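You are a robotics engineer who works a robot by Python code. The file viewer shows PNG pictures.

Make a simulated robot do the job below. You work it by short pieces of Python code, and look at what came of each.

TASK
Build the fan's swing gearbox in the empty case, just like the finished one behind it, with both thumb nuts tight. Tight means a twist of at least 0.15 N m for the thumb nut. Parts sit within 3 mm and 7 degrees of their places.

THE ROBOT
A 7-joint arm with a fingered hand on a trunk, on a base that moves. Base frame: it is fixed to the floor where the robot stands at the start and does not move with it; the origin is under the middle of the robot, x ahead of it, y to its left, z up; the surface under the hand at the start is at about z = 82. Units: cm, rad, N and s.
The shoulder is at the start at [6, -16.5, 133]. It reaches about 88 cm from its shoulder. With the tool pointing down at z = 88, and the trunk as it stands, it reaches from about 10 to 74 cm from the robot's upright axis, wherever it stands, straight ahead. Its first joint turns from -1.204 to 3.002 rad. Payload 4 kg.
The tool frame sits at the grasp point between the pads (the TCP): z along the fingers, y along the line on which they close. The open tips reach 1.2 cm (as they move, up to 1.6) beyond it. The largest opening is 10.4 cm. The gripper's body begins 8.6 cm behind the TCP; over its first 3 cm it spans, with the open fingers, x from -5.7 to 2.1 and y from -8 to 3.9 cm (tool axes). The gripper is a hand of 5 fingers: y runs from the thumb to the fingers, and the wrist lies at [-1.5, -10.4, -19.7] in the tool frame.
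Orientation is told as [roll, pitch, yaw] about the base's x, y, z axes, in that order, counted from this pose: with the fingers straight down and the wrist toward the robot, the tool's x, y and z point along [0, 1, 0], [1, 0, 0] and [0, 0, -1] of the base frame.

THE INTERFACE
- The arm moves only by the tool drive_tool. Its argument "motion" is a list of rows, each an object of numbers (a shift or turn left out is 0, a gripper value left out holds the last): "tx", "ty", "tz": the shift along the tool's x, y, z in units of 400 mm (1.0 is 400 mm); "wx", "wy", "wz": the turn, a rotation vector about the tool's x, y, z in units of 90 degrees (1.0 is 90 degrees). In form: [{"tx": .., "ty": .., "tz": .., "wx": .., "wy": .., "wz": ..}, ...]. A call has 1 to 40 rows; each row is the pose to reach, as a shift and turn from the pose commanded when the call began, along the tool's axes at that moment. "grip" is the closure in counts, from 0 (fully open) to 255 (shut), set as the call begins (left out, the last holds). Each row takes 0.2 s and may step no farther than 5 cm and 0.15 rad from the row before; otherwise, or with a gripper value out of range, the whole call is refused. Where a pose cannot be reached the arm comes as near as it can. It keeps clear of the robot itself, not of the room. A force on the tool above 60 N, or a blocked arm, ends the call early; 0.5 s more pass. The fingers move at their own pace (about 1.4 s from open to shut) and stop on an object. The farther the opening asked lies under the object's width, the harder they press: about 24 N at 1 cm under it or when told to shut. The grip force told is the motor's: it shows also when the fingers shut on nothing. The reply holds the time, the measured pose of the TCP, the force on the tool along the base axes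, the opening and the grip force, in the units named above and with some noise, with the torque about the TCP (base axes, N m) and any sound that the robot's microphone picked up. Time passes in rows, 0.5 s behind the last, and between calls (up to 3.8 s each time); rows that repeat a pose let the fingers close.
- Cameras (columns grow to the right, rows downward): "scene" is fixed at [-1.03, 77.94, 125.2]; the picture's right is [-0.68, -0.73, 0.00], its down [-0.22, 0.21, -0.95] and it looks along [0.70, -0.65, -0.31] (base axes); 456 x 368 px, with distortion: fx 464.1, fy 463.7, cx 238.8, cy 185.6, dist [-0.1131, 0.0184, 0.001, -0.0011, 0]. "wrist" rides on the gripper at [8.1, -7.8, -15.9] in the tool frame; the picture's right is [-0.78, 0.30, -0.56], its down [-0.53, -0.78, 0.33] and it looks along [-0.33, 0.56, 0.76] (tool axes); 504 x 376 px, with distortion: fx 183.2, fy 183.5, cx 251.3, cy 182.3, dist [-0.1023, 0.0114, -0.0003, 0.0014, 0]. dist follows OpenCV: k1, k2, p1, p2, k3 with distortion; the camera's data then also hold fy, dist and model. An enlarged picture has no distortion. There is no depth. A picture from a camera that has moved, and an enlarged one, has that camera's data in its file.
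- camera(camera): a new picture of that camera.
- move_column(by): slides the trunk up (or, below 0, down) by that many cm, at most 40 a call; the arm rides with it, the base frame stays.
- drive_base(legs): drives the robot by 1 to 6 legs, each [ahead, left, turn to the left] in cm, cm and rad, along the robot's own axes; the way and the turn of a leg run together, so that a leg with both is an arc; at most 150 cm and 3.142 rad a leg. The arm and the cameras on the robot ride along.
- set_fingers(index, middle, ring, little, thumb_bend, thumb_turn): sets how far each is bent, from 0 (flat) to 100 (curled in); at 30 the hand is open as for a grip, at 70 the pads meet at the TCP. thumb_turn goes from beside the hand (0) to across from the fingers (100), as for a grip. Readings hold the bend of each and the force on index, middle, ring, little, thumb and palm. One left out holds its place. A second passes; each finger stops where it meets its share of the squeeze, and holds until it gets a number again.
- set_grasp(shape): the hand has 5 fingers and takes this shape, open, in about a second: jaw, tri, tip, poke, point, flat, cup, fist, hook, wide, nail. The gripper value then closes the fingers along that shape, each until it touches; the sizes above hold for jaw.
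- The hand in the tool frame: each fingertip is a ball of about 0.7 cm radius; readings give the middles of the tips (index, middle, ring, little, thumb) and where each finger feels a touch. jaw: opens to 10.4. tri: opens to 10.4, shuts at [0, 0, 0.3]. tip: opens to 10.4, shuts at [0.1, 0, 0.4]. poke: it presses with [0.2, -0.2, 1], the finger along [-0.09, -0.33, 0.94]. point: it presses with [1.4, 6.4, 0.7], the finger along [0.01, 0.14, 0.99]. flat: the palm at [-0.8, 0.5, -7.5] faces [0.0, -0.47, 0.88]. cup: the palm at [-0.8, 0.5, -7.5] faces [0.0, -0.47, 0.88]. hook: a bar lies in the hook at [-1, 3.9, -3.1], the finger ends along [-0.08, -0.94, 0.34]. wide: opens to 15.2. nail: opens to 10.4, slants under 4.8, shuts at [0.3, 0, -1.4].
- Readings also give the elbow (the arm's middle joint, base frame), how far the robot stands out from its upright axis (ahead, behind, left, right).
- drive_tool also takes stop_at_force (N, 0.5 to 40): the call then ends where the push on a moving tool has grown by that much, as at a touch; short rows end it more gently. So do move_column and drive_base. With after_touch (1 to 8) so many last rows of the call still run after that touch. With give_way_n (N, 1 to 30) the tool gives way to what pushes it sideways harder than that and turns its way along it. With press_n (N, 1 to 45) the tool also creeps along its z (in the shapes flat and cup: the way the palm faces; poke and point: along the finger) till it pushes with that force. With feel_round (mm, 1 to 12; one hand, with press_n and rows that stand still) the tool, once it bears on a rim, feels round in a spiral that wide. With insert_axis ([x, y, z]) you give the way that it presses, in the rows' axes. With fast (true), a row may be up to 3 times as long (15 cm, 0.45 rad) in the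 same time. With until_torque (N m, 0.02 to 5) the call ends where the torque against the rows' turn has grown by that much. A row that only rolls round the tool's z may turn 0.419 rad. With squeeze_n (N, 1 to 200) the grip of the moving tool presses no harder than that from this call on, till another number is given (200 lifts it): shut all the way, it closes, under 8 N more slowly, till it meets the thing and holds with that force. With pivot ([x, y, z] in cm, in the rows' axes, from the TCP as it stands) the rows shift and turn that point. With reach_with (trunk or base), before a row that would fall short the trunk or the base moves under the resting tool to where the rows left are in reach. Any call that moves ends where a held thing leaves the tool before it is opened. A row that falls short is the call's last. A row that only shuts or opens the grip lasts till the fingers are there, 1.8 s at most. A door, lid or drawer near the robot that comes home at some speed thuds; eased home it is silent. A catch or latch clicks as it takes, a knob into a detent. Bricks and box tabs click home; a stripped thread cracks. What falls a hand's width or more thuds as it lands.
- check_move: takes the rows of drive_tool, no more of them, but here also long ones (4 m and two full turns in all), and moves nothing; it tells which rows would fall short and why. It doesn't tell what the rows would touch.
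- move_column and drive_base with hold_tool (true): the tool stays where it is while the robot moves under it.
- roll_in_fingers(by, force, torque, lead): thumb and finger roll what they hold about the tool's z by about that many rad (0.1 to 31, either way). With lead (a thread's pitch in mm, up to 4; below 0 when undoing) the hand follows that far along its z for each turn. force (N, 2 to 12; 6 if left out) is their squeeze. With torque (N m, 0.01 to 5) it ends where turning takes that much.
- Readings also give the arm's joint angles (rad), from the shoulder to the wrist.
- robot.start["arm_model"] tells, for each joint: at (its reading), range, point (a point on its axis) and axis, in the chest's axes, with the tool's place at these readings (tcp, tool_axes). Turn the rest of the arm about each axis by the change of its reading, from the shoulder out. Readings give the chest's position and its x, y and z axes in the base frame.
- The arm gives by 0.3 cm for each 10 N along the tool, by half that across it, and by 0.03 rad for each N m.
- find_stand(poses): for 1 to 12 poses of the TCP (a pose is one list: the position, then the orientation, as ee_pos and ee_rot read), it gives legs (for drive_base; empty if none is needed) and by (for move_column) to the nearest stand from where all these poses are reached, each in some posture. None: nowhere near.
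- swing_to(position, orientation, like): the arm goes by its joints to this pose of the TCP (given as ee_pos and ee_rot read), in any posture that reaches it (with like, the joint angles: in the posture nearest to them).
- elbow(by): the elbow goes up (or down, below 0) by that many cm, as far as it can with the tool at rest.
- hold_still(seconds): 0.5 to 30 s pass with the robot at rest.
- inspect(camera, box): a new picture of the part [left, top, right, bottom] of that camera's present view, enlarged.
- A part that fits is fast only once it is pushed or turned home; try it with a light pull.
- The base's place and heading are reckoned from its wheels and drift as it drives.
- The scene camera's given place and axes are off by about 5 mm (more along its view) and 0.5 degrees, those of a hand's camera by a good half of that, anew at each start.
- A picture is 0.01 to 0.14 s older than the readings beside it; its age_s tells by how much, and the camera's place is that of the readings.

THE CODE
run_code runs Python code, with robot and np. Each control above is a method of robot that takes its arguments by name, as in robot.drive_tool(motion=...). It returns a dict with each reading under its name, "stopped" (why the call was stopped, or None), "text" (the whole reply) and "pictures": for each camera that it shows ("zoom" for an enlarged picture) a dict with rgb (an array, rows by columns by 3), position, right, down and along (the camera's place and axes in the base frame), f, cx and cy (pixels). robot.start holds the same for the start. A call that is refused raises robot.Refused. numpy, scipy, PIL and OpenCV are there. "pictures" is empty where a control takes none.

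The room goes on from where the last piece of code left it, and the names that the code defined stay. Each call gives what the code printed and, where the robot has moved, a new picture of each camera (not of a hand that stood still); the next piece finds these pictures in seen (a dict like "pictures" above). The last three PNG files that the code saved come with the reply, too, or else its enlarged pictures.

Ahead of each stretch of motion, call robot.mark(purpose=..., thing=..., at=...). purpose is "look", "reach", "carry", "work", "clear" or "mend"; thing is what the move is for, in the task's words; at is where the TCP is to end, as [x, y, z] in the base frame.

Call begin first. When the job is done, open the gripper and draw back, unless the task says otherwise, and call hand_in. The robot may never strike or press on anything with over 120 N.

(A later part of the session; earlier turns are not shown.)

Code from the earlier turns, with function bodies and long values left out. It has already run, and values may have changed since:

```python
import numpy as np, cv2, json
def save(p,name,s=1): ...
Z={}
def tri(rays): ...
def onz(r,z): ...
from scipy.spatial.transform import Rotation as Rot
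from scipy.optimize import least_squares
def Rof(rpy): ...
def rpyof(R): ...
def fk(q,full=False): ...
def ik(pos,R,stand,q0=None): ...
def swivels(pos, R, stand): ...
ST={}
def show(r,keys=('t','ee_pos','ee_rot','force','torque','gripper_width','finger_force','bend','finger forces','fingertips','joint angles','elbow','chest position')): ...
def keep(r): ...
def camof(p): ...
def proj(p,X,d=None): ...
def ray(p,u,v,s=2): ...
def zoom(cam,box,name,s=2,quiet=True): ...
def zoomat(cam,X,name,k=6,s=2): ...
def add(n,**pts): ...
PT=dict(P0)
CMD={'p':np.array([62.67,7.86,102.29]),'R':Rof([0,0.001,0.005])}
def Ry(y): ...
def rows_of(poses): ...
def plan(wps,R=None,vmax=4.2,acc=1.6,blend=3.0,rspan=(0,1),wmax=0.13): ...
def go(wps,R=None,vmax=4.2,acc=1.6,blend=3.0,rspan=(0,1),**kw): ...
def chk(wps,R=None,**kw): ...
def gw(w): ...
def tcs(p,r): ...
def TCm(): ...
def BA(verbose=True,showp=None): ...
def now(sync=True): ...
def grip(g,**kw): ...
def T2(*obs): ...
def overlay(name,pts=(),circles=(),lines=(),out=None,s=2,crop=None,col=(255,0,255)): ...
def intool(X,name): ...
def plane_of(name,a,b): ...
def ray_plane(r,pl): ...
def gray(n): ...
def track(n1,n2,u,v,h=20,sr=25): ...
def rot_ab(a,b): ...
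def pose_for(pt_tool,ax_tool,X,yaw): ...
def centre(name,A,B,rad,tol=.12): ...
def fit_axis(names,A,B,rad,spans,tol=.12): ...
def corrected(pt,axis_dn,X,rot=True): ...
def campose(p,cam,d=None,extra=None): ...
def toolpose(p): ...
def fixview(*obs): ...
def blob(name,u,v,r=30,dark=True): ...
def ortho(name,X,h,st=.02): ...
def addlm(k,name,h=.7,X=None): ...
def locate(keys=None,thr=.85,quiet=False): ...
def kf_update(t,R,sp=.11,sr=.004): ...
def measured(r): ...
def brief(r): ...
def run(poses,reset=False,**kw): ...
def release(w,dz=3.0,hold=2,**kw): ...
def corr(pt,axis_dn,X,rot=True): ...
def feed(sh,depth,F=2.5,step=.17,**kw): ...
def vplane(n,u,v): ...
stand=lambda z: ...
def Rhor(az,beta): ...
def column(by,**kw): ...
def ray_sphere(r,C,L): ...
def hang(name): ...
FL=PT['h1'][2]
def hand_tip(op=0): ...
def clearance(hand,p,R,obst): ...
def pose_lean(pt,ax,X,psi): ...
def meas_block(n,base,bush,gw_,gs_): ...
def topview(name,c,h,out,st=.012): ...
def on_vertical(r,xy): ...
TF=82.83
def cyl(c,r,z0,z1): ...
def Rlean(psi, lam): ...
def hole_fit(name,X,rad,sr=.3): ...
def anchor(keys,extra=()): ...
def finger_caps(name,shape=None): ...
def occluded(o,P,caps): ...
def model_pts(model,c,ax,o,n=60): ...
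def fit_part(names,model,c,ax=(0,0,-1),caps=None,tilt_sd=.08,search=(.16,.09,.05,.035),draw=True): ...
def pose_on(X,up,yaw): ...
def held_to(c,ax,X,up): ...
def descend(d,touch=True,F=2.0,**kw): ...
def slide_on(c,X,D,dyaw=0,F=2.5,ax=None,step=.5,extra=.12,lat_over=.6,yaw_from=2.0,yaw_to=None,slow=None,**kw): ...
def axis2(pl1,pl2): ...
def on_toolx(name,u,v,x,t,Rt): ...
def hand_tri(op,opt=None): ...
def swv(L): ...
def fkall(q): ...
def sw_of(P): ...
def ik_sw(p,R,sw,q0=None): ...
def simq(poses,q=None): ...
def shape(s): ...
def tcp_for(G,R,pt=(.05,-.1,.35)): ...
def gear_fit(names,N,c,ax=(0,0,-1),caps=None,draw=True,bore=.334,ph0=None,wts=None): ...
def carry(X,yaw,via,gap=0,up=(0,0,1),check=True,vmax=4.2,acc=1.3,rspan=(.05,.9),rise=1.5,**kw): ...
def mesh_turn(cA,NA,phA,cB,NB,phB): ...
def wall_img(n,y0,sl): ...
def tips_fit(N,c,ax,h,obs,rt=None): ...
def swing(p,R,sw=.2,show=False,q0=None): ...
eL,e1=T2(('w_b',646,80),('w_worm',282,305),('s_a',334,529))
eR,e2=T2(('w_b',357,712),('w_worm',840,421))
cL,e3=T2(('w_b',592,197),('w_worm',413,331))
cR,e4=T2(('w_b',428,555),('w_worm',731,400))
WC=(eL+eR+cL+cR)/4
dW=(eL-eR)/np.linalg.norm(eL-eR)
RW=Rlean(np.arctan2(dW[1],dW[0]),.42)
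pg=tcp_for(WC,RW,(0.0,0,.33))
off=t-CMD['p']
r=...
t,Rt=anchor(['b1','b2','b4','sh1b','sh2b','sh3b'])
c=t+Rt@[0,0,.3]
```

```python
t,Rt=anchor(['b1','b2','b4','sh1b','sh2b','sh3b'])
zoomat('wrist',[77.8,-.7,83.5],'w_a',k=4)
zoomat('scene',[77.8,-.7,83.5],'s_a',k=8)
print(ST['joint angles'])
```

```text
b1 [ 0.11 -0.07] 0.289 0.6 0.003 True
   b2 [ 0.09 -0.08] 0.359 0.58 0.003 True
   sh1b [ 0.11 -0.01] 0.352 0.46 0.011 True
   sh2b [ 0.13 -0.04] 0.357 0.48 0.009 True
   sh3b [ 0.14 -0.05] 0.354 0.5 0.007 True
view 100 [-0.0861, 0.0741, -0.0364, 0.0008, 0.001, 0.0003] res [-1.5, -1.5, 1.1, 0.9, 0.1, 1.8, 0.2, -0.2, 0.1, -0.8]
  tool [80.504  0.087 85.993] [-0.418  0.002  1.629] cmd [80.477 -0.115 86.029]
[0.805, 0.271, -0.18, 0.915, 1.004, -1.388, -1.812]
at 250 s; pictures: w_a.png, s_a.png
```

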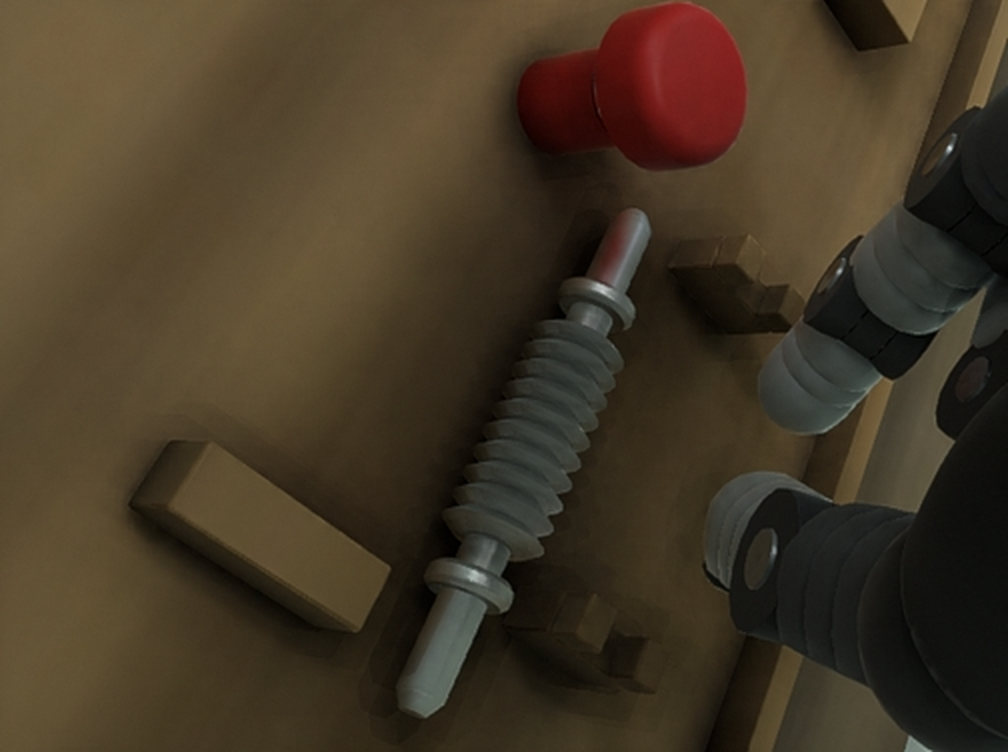

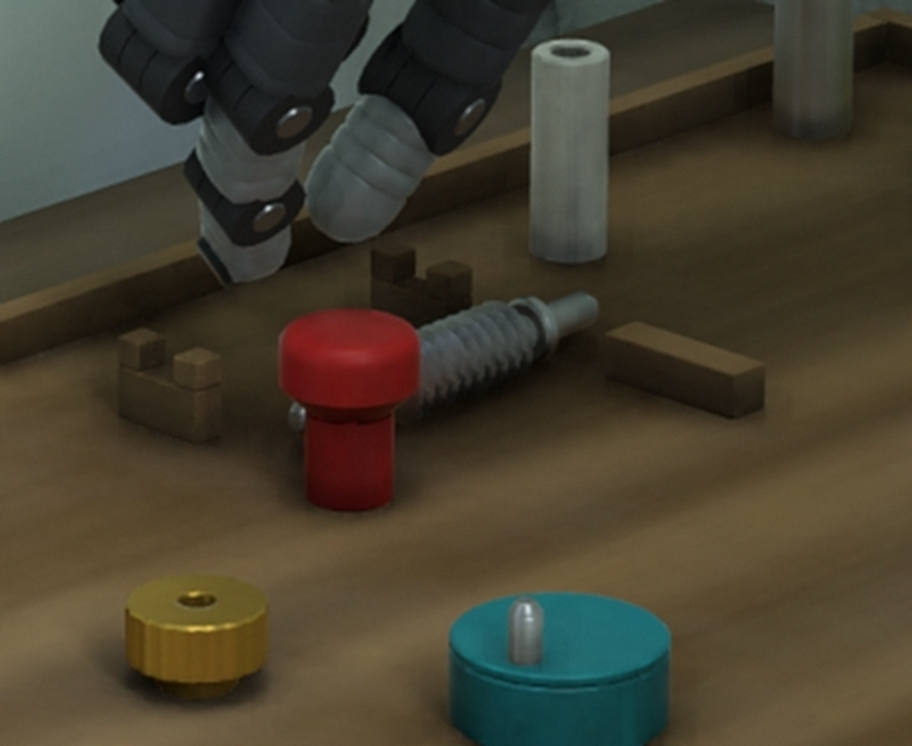

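```python
eL,e1=T2(('w_a',637,214),('s_a',294,418));eR,e2=T2(('w_a',417,710),('s_a',594,306));cR,e3=T2(('w_a',469,586),('s_a',535,326));print(eL,e1,eR,e2,cR,e3,np.linalg.norm(eL-eR))
WC=(eL+eR)/2;dW=(eL-eR)/np.linalg.norm(eL-eR);wy=np.arctan2(dW[1],dW[0])-np.pi/2;print(WC,wy)
def Rpitch(yaw,pit):  # pit>0: fingers' side goes down, thumb up
    return Ry(yaw)@Rot.from_rotvec([pit,0,0]).as_matrix()
print(Rpitch(0,.5).round(2))
FS=(PT['fLb']+PT['fLf']+PT['fRb']+PT['fRf'])/4;FS[2]=FL+2.4;fy=np.arctan2(*((PT['fLb']+PT['fLf']-PT['fRb']-PT['fRf'])[[1,0]]))-np.pi/2;print(FS,fy)
for pit in (.35,.45,.55):
    R=Rpitch(fy,pit)
    for dz in (.5,5):
        p=tcp_for(FS+[0,0,dz],R,(0,0,.35));q,e=ik_sw(p,R,.9,np.array([.9,0,-1.4,1.7,.4,-1.7,1.5]));print(pit,dz,swivels(p,R,stand(124)),swivels(p,R,stand(134)),q.round(2),round(e,3))
```

```text
[78.168  2.366 83.477] [0.032 0.032] [78.66  -4.796 83.491] [0.04 0.04] [78.506 -3.308 83.53 ] [0.004 0.004] 7.178448709643669
[78.414 -1.215 83.484] 0.06850925432705157
[[ 0.    0.88 -0.48]
 [ 1.    0.    0.  ]
 [ 0.   -0.48 -0.88]]
[52.537 40.52  86.985] 0.04771684626121364
0.35 0.5 (np.float64(53.2), [1.76, 1.77, 1.69]) (np.float64(56.6), [1.49, 1.5, 1.45]) [ 0.94 -0.19 -1.33  1.39  0.59 -1.71  1.34] 0.0
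0.35 5 (np.float64(52.1), [1.86, 1.87, 1.78]) (np.float64(54.9), [1.62, 1.63, 1.56]) [ 1.   -0.2  -1.28  1.44  0.63 -1.8   1.35] 0.0
0.45 0.5 (np.float64(54.6), [1.79, 1.78, 1.69]) (np.float64(58.0), [1.53, 1.52, 1.45]) [ 0.96 -0.2  -1.3   1.32  0.69 -1.7   1.3 ] 0.0
0.45 5 (np.float64(53.6), [1.9, 1.89, 1.78]) (np.float64(56.3), [1.65, 1.65, 1.56]) [ 1.02 -0.22 -1.25  1.37  0.73 -1.79  1.31] 0.0
0.55 0.5 (np.float64(56.2), [1.83, 1.8, 1.69]) (np.float64(59.4), [1.56, 1.54, 1.46]) [ 0.98 -0.22 -1.28  1.23  0.78 -1.7   1.25] 0.0
0.55 5 (np.float64(55.2), [1.93, 1.9, 1.79]) (np.float64(57.8), [1.68, 1.66, 1.57]) [ 1.04 -0.23 -1.23  1.28  0.83 -1.79  1.27] 0.0
at 250 s; pictures: none, as the robot has not moved
```

```python
RW=Rpitch(wy,-.03);GW=WC+dW*.2;pg=tcp_for(np.r_[GW[:2],TF+.80],RW,(0,0.0,.35));print(pg)
ps=plan([CMD['p']+[-.3,0,2.6],pg+[0,0,4.8],pg+[0,0,3.8]],RW,vmax=2,acc=.8,blend=[1.2,.8],rspan=(.1,1),wmax=.145)
qs=simq(ps[::2]+ps[-1:]);print(len(ps),fkall(qs[-1])[0][3],qs[-1].round(2))
robot.mark(purpose='mend',thing='worm',at=pg.tolist())
r=run(ps);print(r['elbow'])
r=shape('tri')
t,Rt=anchor(['b1','b2','b4','sh1b','sh2b','sh3b'])
zoomat('wrist',WC,'w_a',k=4)
```

```text
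[78.39  -1.016 83.98 ]
15 [37.235 -2.722 96.571] [ 0.57  0.06  0.01  1.4   0.1  -1.3  -0.08]
aim [78.39 -1.02 87.78] [ 0.    -0.03   0.069] | meas [78.35 -0.82 87.75] [-0.001 -0.032  0.065] | cmd [78.37 -0.92 87.77]
   t 253.5 F [0.2, 0.3, 0.3] T [0.01, 0.0, -0.01] w 0.0 ff 5.2 [0.1, 0.1, 0.1, 0.0, 0.1, 0.0] cz 124.09 []
   tips [[0.12, 0.4, 0.4], [-0.91, -0.29, -5.68], [-2.5, -0.45, -6.4], [-3.69, -0.6, -6.96], [0.06, -0.63, 0.27]]
[37.2, -8.27, 97.62]
   t 254.4 F [0.9, -0.3, 0.4] T [0.0, 0.03, 0.01] w 9.54 ff 0.0 [0.0, 0.0, 0.0, 0.0, 0.0, 0.0] cz 124.09 []
   tips [[0.8, 5.16, 0.48], [-0.94, 5.04, 0.59], [-2.5, -0.69, -5.76], [-3.6, -0.86, -6.39], [0.0, -5.68, 0.22]]
   b1 [-0.19  0.04] 0.286 0.57 0.004 True
   b2 [-0.2   0.04] 0.356 0.57 0.004 True
   sh1b [-0.19  0.05] 0.358 0.52 0.005 True
   sh2b [-0.18  0.03] 0.358 0.53 0.005 True
   sh3b [-0.17  0.01] 0.358 0.52 0.005 True
view 102 [0.1696, 0.0047, -0.0099, -0.0018, -0.001, 0.0005] res [0.6, 1.3, 0.5, -1.1, 2.3, -0.7, -0.5, -0.2, -2.4, 0.2]
  tool [78.409 -0.805 87.794] [-0.004 -0.033  0.068] cmd [78.37  -0.925 87.768]
at 255 s; pictures: scene, wrist, w_a.png
```

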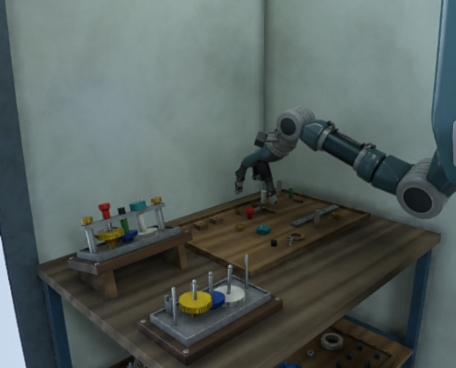

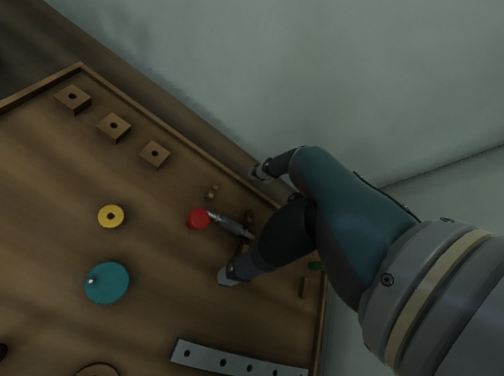

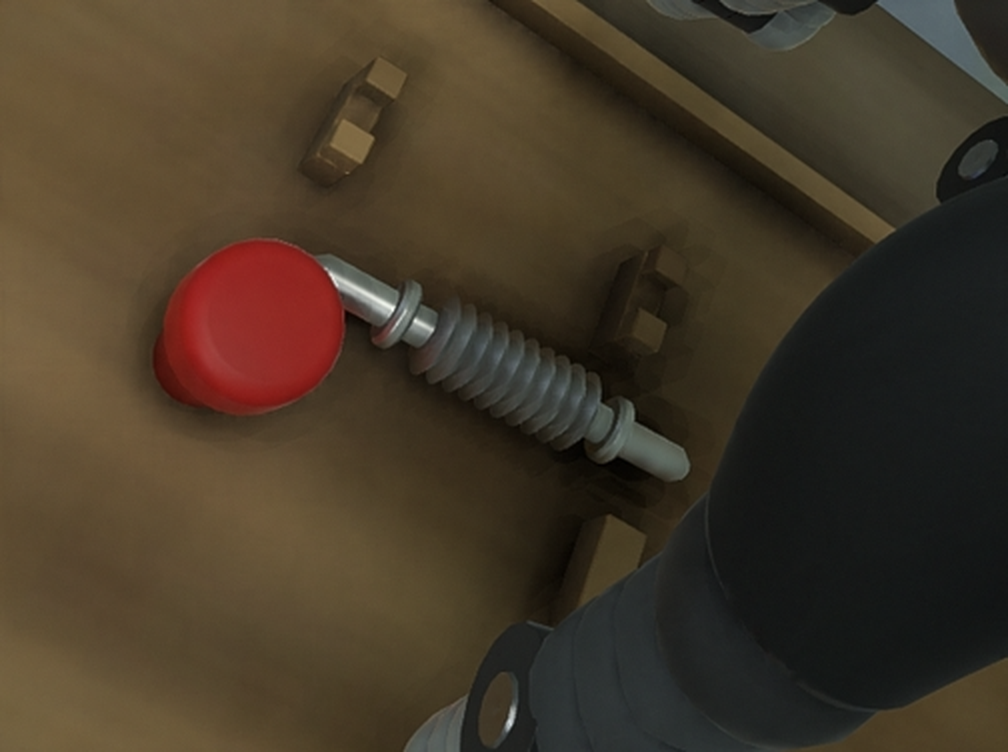

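```python
a,b=onz(ray(Z['w_a'],396,315),83.5),onz(ray(Z['w_a'],611,430),83.5);print(a,b,(a+b)/2,np.arctan2(*(a-b)[[1,0]])-np.pi/2)
WC=(WC+(a+b)/2)/2;GW=WC+dW*.2;pg=tcp_for(np.r_[GW[:2],TF+.80],RW,(0,0.0,.35));d=pg-t;print(d)
p0=CMD['p'].copy();D=-d[2];lat=d*[.8,.8,0]
ps=[(p0+lat*min(1,z/1.5)-[0,0,z],RW) for z in (.2,.6,1.1,1.6,2.1,2.6,3.1,D-.35,D-.17,D,D+.1)]
r=run(ps,grip=gw(2.3),squeeze_n=20,stop_at_force=2.0)
t,Rt=anchor(['b1','b2','b4','sh1b','sh2b','sh3b']);print('worm in tool',Rt.T@(WC-t))
zoomat('wrist',WC,'w_a',k=4)
zoomat('scene',WC+[0,0,.5],'s_a',k=8)
```

```text
[78.252  0.81  83.5  ] [78.598 -3.298 83.5  ] [78.425 -1.244 83.5  ] 0.0838793502130537
[-0.014 -0.225 -3.815]
aim [78.36 -1.1  83.85] [ 0.    -0.03   0.069] | meas [78.29 -1.02 84.14] [-0.002 -0.032  0.067] | cmd [78.36 -1.1  84.05]
   t 257.7 F [2.3, 1.1, 2.8] T [-0.01, 0.02, -0.01] w 2.13 ff 0.1 [0.1, 0.1, 0.0, 0.0, 2.6, 0.1] cz 124.06 ['touch: [-, -, -, -, [0.31, -2.06, 1.26]]', "stopped in row 11: the force on the tool changed by as much as was asked; the commanded pose now lies on the row's line, as far along as the tool got"]
   tips [[0.81, 1.87, 0.38], [-0.92, 1.85, 0.42], [-2.48, -0.61, -5.54], [-3.55, -0.79, -6.23], [0.01, -1.83, 0.33]]
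   b1 [-0.17 -0.08] 0.287 0.58 0.004 True
   sh1b [-0.18 -0.08] 0.356 0.52 0.006 True
   sh2b [-0.16 -0.09] 0.357 0.53 0.005 True
   sh3b [-0.14 -0.1 ] 0.357 0.53 0.005 True
view 103 [0.1694, 0.0979, -0.0048, -0.0005, 0.0002, 0.0001] res [1.0, 0.1, 2.0, -0.7, -0.2, -0.6, -2.7, 0.6]
  tool [78.378 -0.967 84.134] [-0.003 -0.031  0.067] cmd [78.359 -1.105 84.055]
worm in tool [-0.263  0.004  0.644]
at 258 s; pictures: scene, wrist, w_a.png, s_a.png
```

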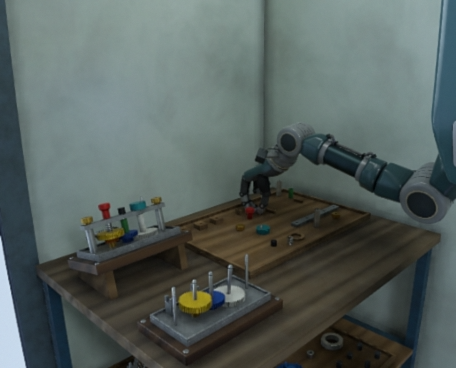

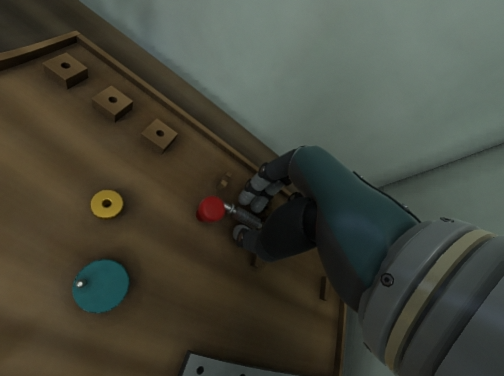

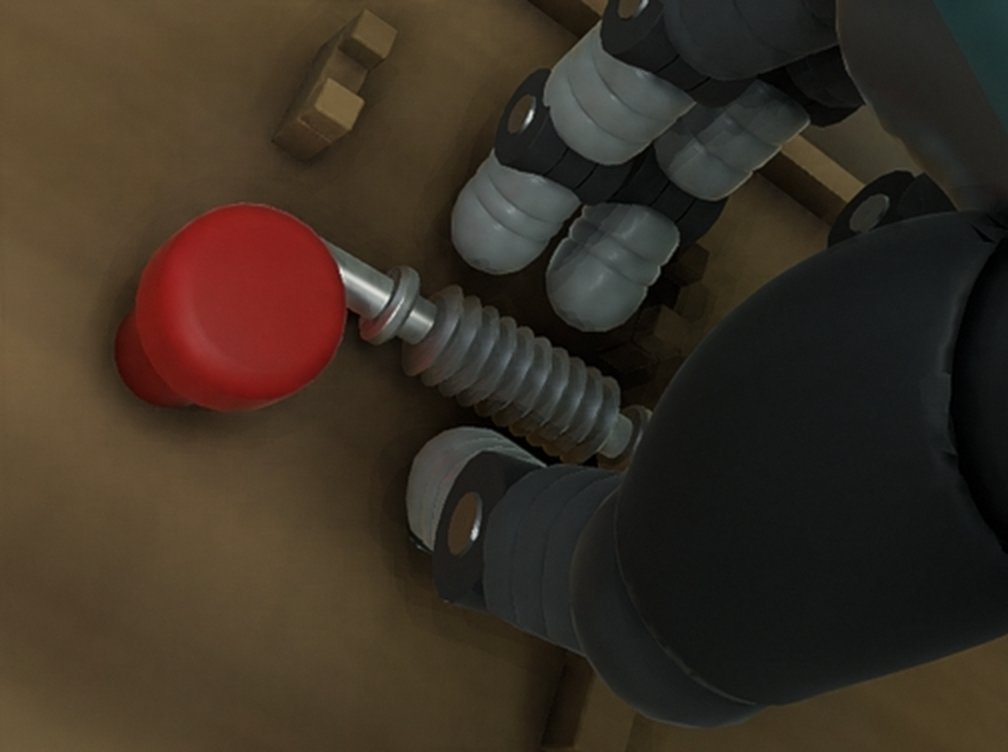

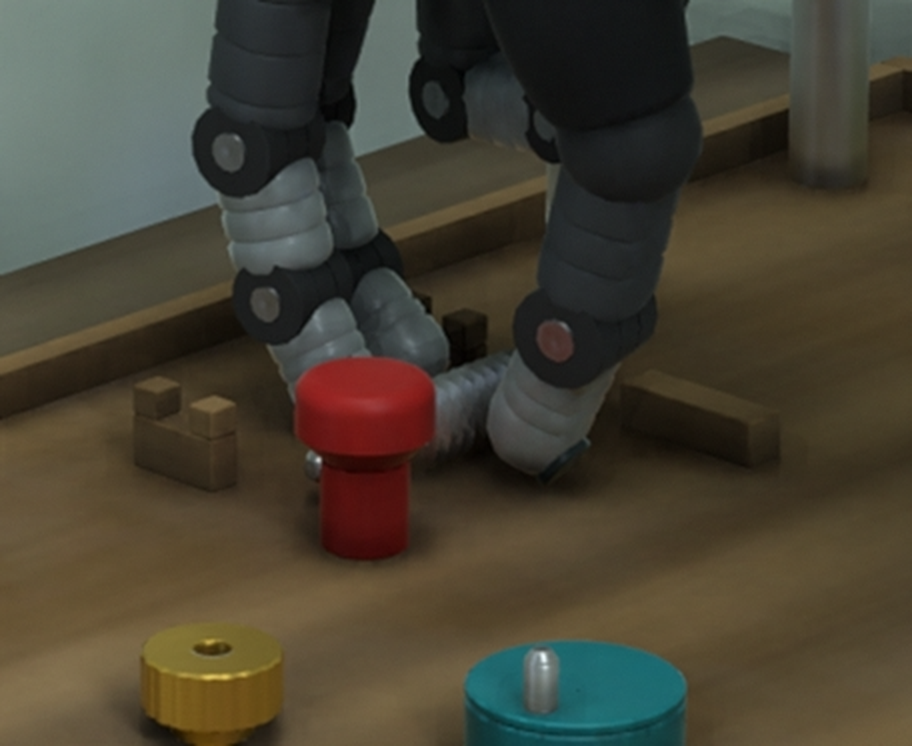

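```python
RW2=Rpitch(wy+.01,.033);p0=CMD['p'].copy()
r=run([(p0+[0.02,0,.02],Rpitch(wy,0)),(p0+[0.03,0,-.03],RW2)]+[(p0+[0.03,0,-.03],RW2)]*4,grip=255,squeeze_n=4)
print(r['touch'])
zoomat('wrist',WC,'w_a',k=4)
# cradle slots from the earlier, undisturbed worm
CRC=np.array([80.644,0.018,84.0]);cy=.0595
```

```text
aim [78.39 -1.1  84.02] [-0.     0.033  0.079] | meas [78.36 -0.87 84.17] [0.003 0.035 0.081] | cmd [78.39 -1.1  84.02]
   t 259.4 F [-0.5, 0.3, 2.8] T [0.0, 0.0, -0.01] w 0.41 ff 3.6 [3.0, 2.5, 0.1, 0.0, 4.9, 0.0] cz 124.06 ['mean force: [0.64, -0.27, 2.62]', 'touch: [[0.73, 0.38, 0.58], [-0.88, 0.38, 0.58], -, -, [-0.05, -0.85, 0.45]]']
   tips [[0.88, 0.86, 0.44], [-0.83, 0.98, 0.37], [-2.49, -0.7, -6.09], [-3.59, -0.8, -6.8], [-0.02, -1.31, 0.36]]
[[0.73, 0.38, 0.58], [-0.88, 0.38, 0.58], None, None, [-0.05, -0.85, 0.45]]
at 259 s; pictures: scene, wrist, w_a.png
```

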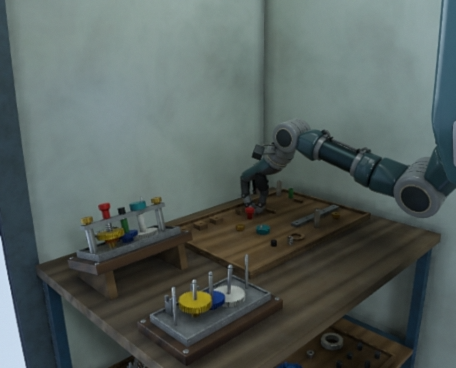

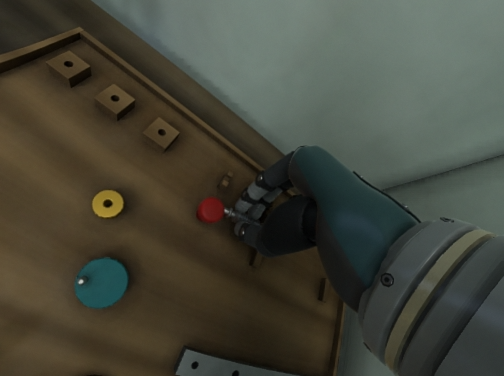

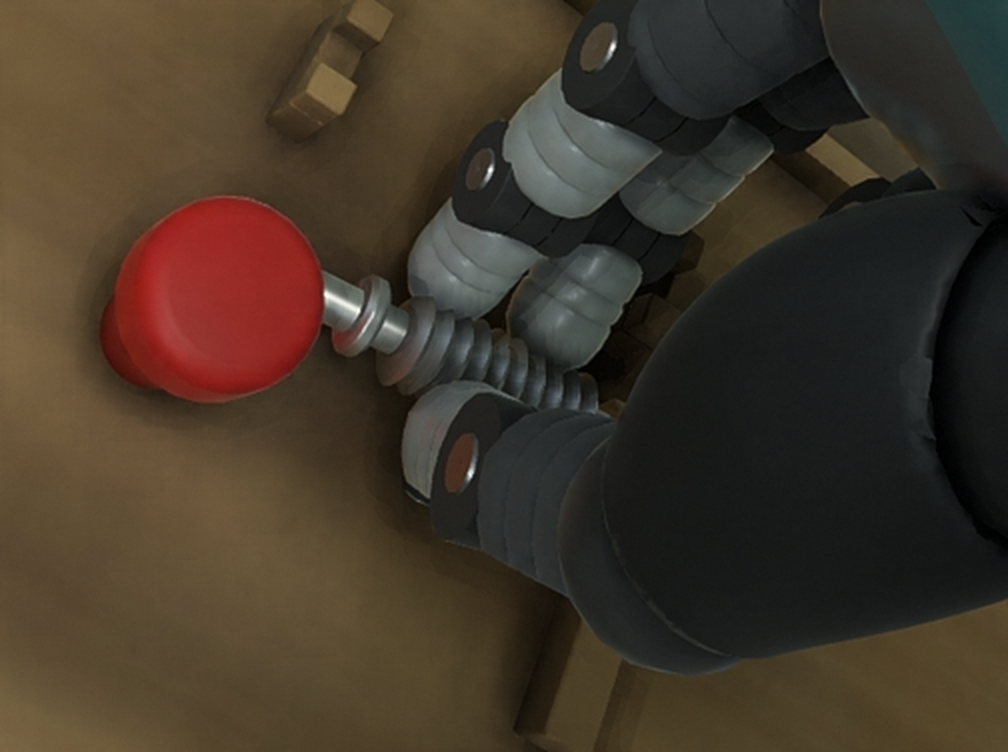

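```python
t,Rt=anchor(['b1','sh1b','sh2b','sh3b'])
a=onz(ray(Z['w_a'],361,316),83.49);b=onz(ray(Z['w_a'],560,411),83.49);print(a,b,np.arctan2(*(a-b)[[1,0]])-np.pi/2)
wyn=np.arctan2(*(a-b)[[1,0]])-np.pi/2;wc_=a-np.array([-np.sin(wyn),np.cos(wyn),0])*2.06;print(wc_,Rt.T@(wc_-t))
```

```text
b1 [-0.13  0.09] 0.289 0.58 0.004 True
   sh1b [-0.09  0.19] 0.359 0.53 0.005 True
   sh2b [-0.07  0.16] 0.358 0.52 0.005 True
   sh3b [-0.05  0.13] 0.359 0.53 0.005 True
view 104 [0.123, -0.0775, -0.0638, -0.0018, 0.0005, -0.0006] res [1.0, 0.0, 1.7, -1.1, -0.1, -0.3, -2.2, 1.1]
  tool [78.429 -0.914 84.138] [0.001 0.035 0.081] cmd [78.389 -1.105 84.025]
[77.85  0.84 83.49] [78.372 -2.373 83.49 ] 0.16106168566907453
[78.18  -1.193 83.49 ] [-0.259 -0.248  0.656]
at 259 s; pictures: 1171_zoom.png, 1173_zoom.png, 1175_zoom.png
```

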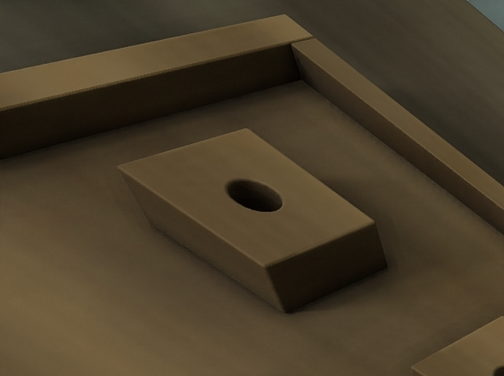

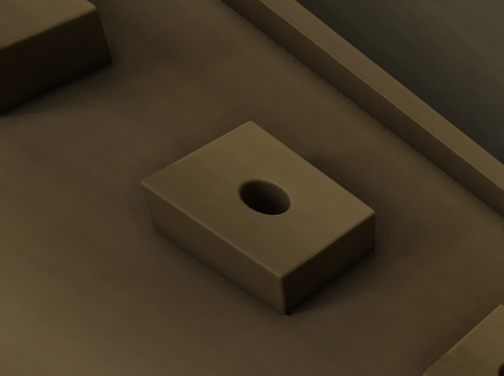

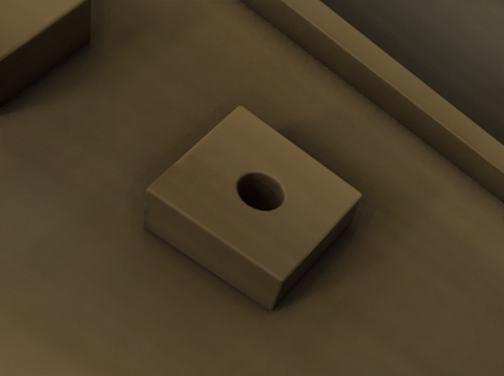

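```python
p0,Rc=CMD['p'].copy(),CMD['R'].copy();wc_=np.array([78.19,-1.195,83.49]);dy=cy-.15
mv=np.array([80.644,0.018,84.85])-wc_;ps=[]
for f,z in [(0,.2),(0.02,.7),(.15,1.15),(.45,1.4),(.8,1.42),(1,1.36)]:
    Q=Rot.from_rotvec([0,0,dy*f]).as_matrix();ps.append((wc_+mv*[f,f,0]+[0,0,z+.1]+Q@(p0-wc_),Q@Rc))
r=run(ps)
t,Rt=anchor(['b1','sh1b','sh2b','sh3b'])
zoomat('wrist',CRC+[0,0,.6],'w_a',k=4)
zoomat('scene',CRC+[0,0,.5],'s_a',k=8)
```

```text
aim [80.85  0.09 85.48] [-0.     0.033 -0.012] | meas [80.48  0.1  85.53] [ 0.002  0.037 -0.001] | cmd [80.48  0.1  85.53]
   t 261.1 F [0.4, -0.7, -0.9] T [-0.02, -0.03, 0.0] w 0.18 ff 3.6 [0.0, 0.1, 0.0, 0.1, 0.1, 0.0] cz 124.08 ['stopped in row 6: the held thing left the tool; the commanded pose is now the measured one']
   tips [[0.81, 0.42, 0.3], [-0.95, 0.55, 0.19], [-2.42, -0.57, -6.28], [-3.65, -0.62, -6.79], [0.11, -0.71, 0.24]]
   sh1b [-0.09 -0.12] 0.358 0.53 0.005 True
   sh2b [-0.07 -0.13] 0.357 0.53 0.004 True
   sh3b [-0.06 -0.15] 0.359 0.53 0.004 True
view 105 [0.0635, 0.1325, -0.0619, 0.0016, -0.0008, -0.0015] res [0.5, -0.0, -0.2, -0.2, -0.6, 0.0]
  tool [80.574  0.206 85.465] [ 0.003  0.035 -0.001] cmd [80.475  0.099 85.527]
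at 261 s; pictures: scene, wrist, w_a.png, s_a.png
```

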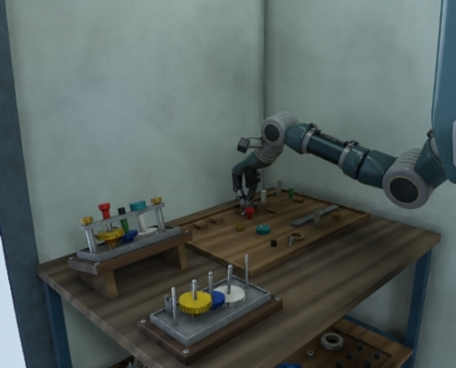

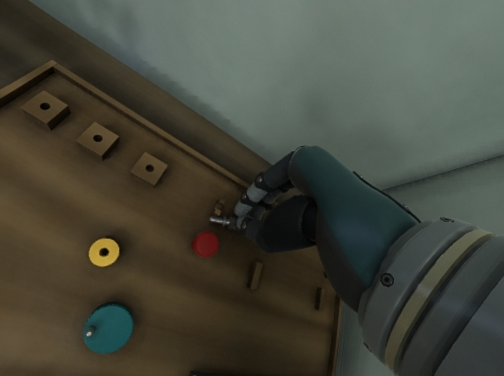

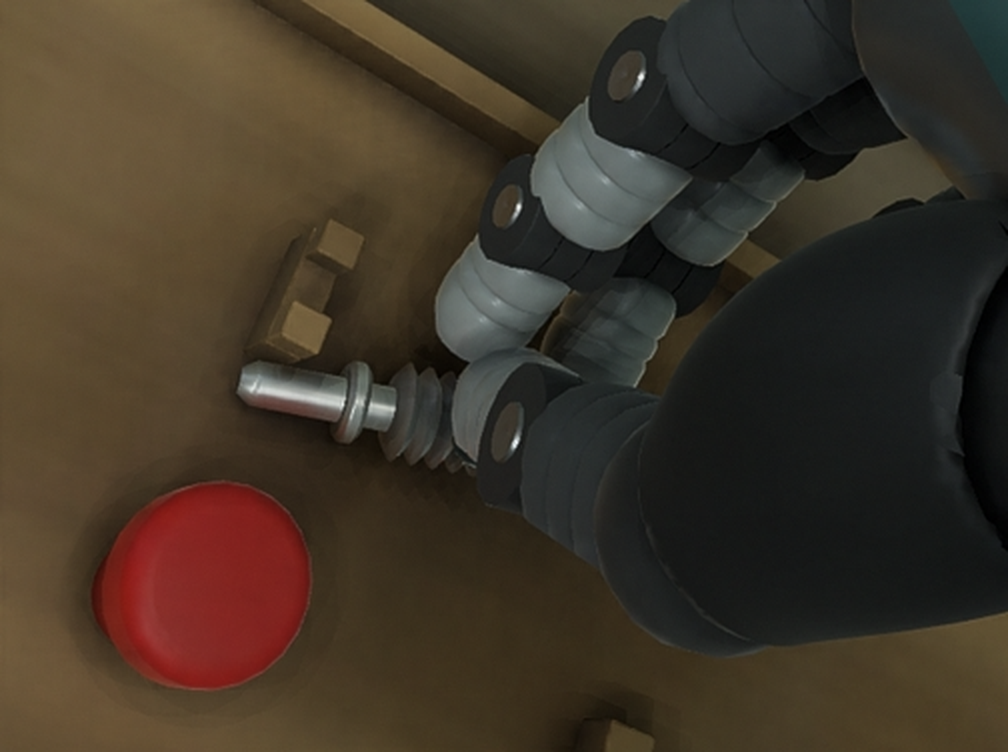

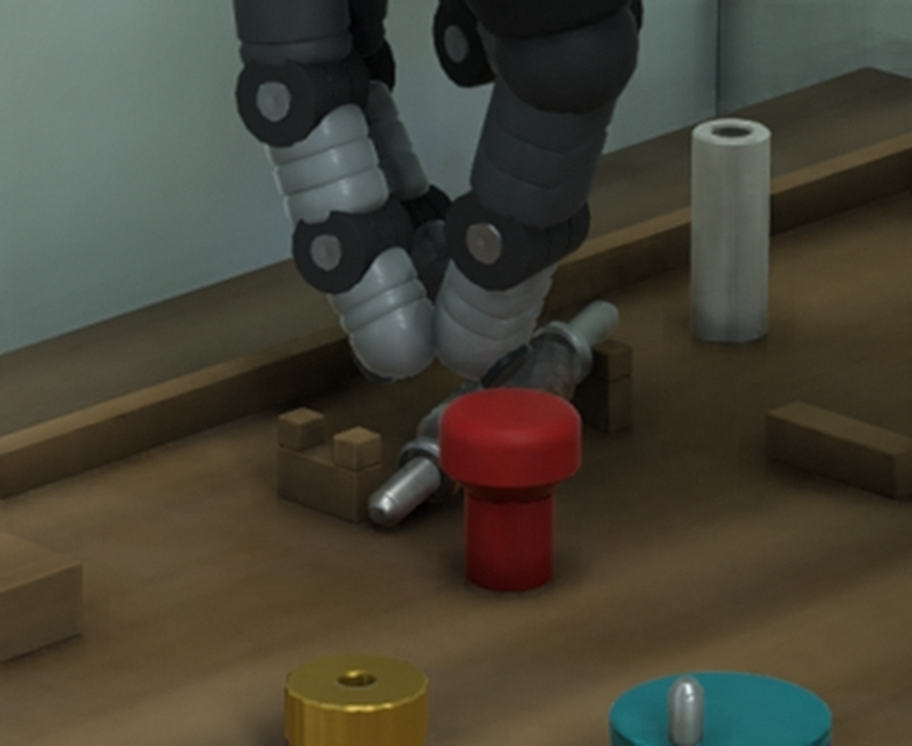

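```python
eL,e1=T2(('w_a',240,384),('s_a',381,516));cL,e2=T2(('w_a',352,402),('s_a',421,464));print(eL,e1,cL,e2)
def on_sphere(r,c,L):
    o,d=r;d=d/np.linalg.norm(d);m=o-c;b=m@d;q=np.sqrt(max(b*b-(m@m-L*L),0));return o+d*(-b+q),o+d*(-b-q)
print(on_sphere(ray(Z['s_a'],612,311),eL,7.17),on_sphere(ray(Z['s_a'],566,347),eL,5.63))
pl=plane_of('w_a',(240,384),(440,418));print(ray_plane(ray(Z['s_a'],612,311),pl),ray_plane(ray(Z['s_a'],566,347),pl))
zoomat('scene',[80,-1,84.2],'s_b',k=14)
```

```text
[79.108  3.081 83.133] [0.004 0.004] [79.532  1.731 83.545] [0.062 0.062]
(array([80.871, -3.743, 84.45 ]), array([73.81 ,  3.246, 87.961])) (array([80.435, -2.265, 84.299]), array([75.028,  3.017, 87.011]))
[81.18  -4.048 84.297] [80.721 -2.544 84.155]
at 261 s; pictures: s_b.png
```

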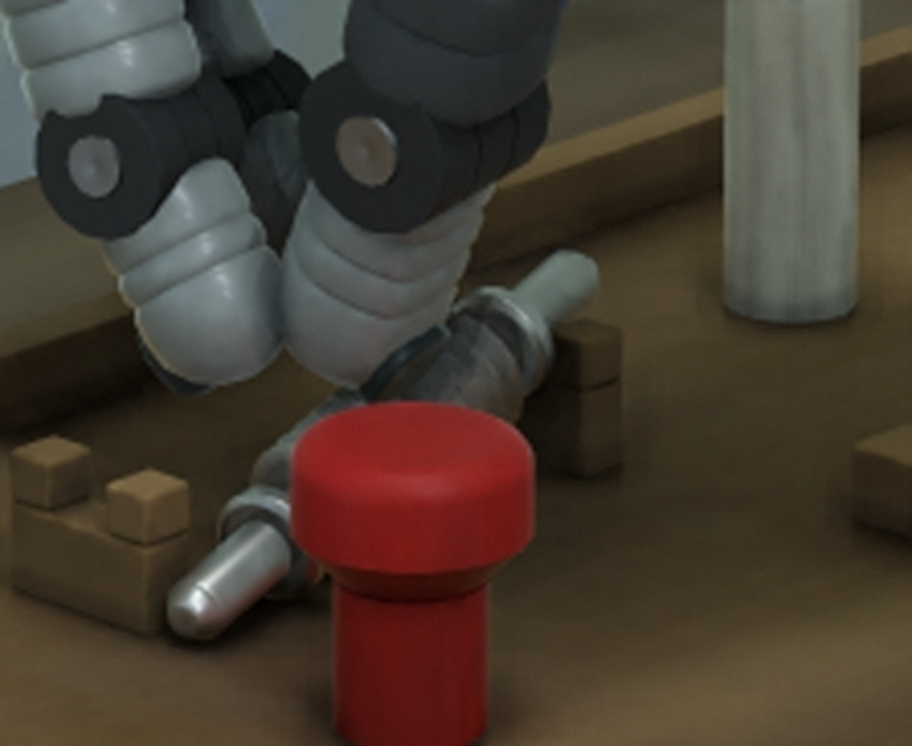

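```python
eR=np.array([80.95,-3.75,84.4]);WC=(eL+eR)/2;dW=(eL-eR)/np.linalg.norm(eL-eR)
def Rworm(d,pit): return Rlean(np.arctan2(d[1],d[0])-np.pi/2,np.arcsin(-d[2]))@Rot.from_rotvec([pit,0,0]).as_matrix()
RW=Rworm(dW,.02);print(RW[:,0],dW)
pg=tcp_for(WC-dW*.3,RW,(0,-.1,.36));off=t-CMD['p'];print(pg)
r=run(plan([pg-off+[0,0,1.5]],RW,vmax=1,acc=.5,wmax=.1),grip=gw(2.5),squeeze_n=20)
t,Rt=anchor(['b1','sh1b','sh2b','sh3b'])
zoomat('wrist',WC,'w_a',k=4)
zoomat('scene',WC,'s_a',k=10)
```

```text
[-0.256  0.95  -0.176] [-0.256  0.95  -0.176]
[80.193 -0.531 84.172]
aim [80.09 -0.64 85.73] [-0.177  0.02   0.26 ] | meas [80.27 -0.62 85.74] [-0.179  0.02   0.272] | cmd [80.09 -0.64 85.73]
   t 262.7 F [-0.2, 0.0, 0.5] T [0.02, -0.01, 0.01] w 2.4 ff 0.0 [0.0, 0.1, 0.0, 0.1, 0.0, 0.1] cz 124.08 []
   tips [[0.84, 1.96, 0.41], [-0.88, 1.96, 0.37], [-2.51, -0.78, -5.56], [-3.66, -0.8, -6.14], [-0.05, -2.02, 0.26]]
   sh1b [-0.05  0.1 ] 0.359 0.52 0.006 True
   sh2b [-0.03  0.05] 0.359 0.52 0.006 True
   sh3b [-0.01  0.03] 0.359 0.54 0.005 True
view 106 [0.067, 0.0287, -0.101, -0.0005, -0.0001, -0.003] res [0.6, 0.5, 0.1, -0.8, -0.7, 0.3]
  tool [80.311 -0.564 85.688] [-0.179  0.02   0.269] cmd [80.094 -0.638 85.734]
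at 263 s; pictures: scene, wrist, w_a.png, s_a.png
```

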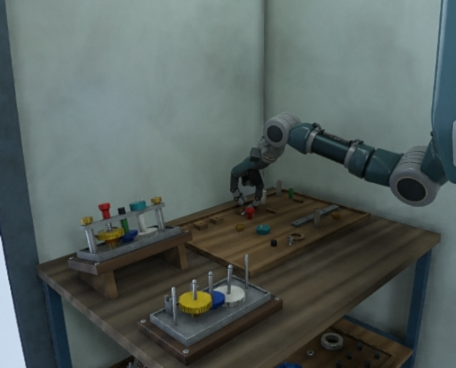

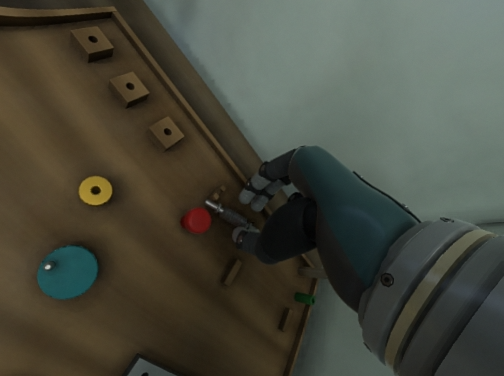

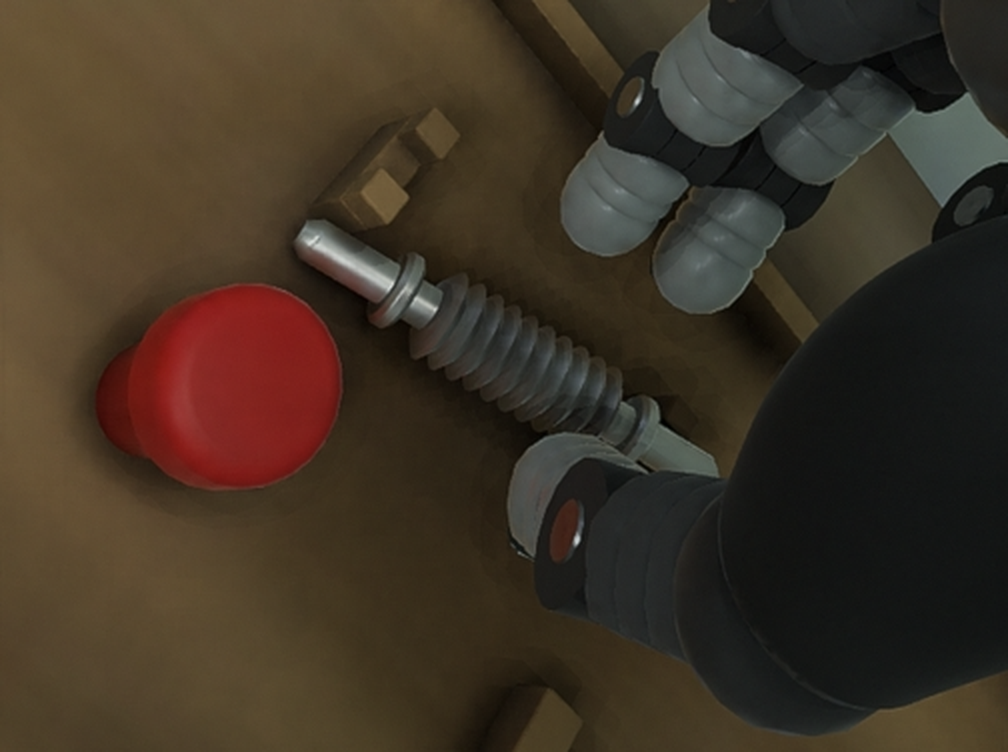

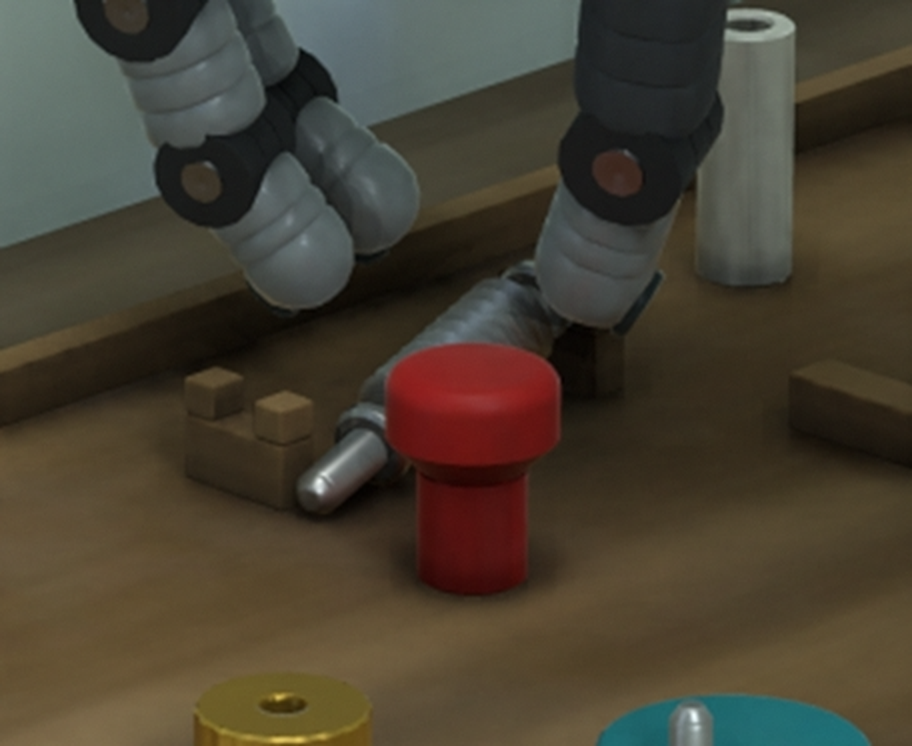

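```python
def worm_fit(obs,c,d):
    def res(x):
        d=np.array([-np.sin(x[3])*np.cos(x[4]),np.cos(x[3])*np.cos(x[4]),-np.sin(x[4])])
        return np.concatenate([(2*proj(Z[n],x[:3]+d*s)-[u,v])/sd for n,s,u,v,sd in obs])
    f=least_squares(res,np.r_[c,np.arctan2(d[1],d[0])-np.pi/2,np.arcsin(-d[2])]);x=f.x
    d=np.array([-np.sin(x[3])*np.cos(x[4]),np.cos(x[3])*np.cos(x[4]),-np.sin(x[4])]);print('  worm',x.round(3),'res',f.fun.round(1).tolist());return x[:3],d
WC,dW=worm_fit([('w_a',3.58,302,236,2),('w_a',2.06,396,290,2),('w_a',-2.06,636,429,2),('s_a',3.58,313,497,2),('s_b',3.58,187,613,3),('s_b',2.06,262,535,6),('s_b',-2.06,503,340,6),('s_b',-3.58,585,268,4)],WC,dW)
print(Rt.T@(WC-t),Rt.T@dW)
```

```text
worm [80.029 -0.318 83.82   0.263  0.175] res [-0.2, -1.3, 0.9, 0.2, -0.7, 0.7, -0.0, -0.4, 0.4, 0.6, 2.1, 0.5, -0.4, -0.3, -1.0, -0.3]
[ 0.641 -0.169  1.786] [ 1.     0.01  -0.004]
at 263 s; pictures: none, as the robot has not moved
```

```python
pg=tcp_for(WC,Rt,(.32,-.12,.30));d=pg-t;print(d)
r=descend(d,touch=False,F=1.8);print(r['stopped'])
t,Rt=anchor(['b1','sh1b','sh2b','sh3b']);print('worm in tool',Rt.T@(WC-t))
zoomat('wrist',WC,'w_a',k=4)
zoomat('scene',WC,'s_a',k=10)
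```

```text
[-0.09   0.028 -1.518]
aim [80.   -0.61 84.22] [-0.177  0.02   0.26 ] | meas [80.03 -0.63 84.26] [-0.178  0.019  0.269] | cmd [80.02 -0.62 84.24]
   t 264.2 F [-0.4, 0.0, 1.2] T [0.02, -0.03, 0.0] w 2.38 ff 0.1 [1.6, 0.1, 0.0, 0.1, 0.1, 0.0] cz 124.08 ['touch: [[1.25, 1.98, 1.17], -, -, -, -]']
   tips [[0.77, 1.92, 0.4], [-0.88, 1.96, 0.37], [-2.51, -0.78, -5.56], [-3.66, -0.8, -6.14], [-0.05, -2.02, 0.26]]
None
   sh1b [-0.1  -0.11] 0.355 0.52 0.006 True
   sh2b [-0.09 -0.12] 0.357 0.53 0.005 True
   sh3b [-0.07 -0.12] 0.357 0.53 0.005 True
view 107 [0.0774, 0.1163, -0.0365, 0.0012, -0.0008, -0.0013] res [0.4, 0.4, -0.0, -0.7, -0.4, 0.0]
  tool [80.156 -0.584 84.226] [-0.178  0.018  0.269] cmd [80.019 -0.621 84.237]
worm in tool [ 0.358 -0.044  0.35 ]
at 264 s; pictures: scene, wrist, w_a.png, s_a.png
```

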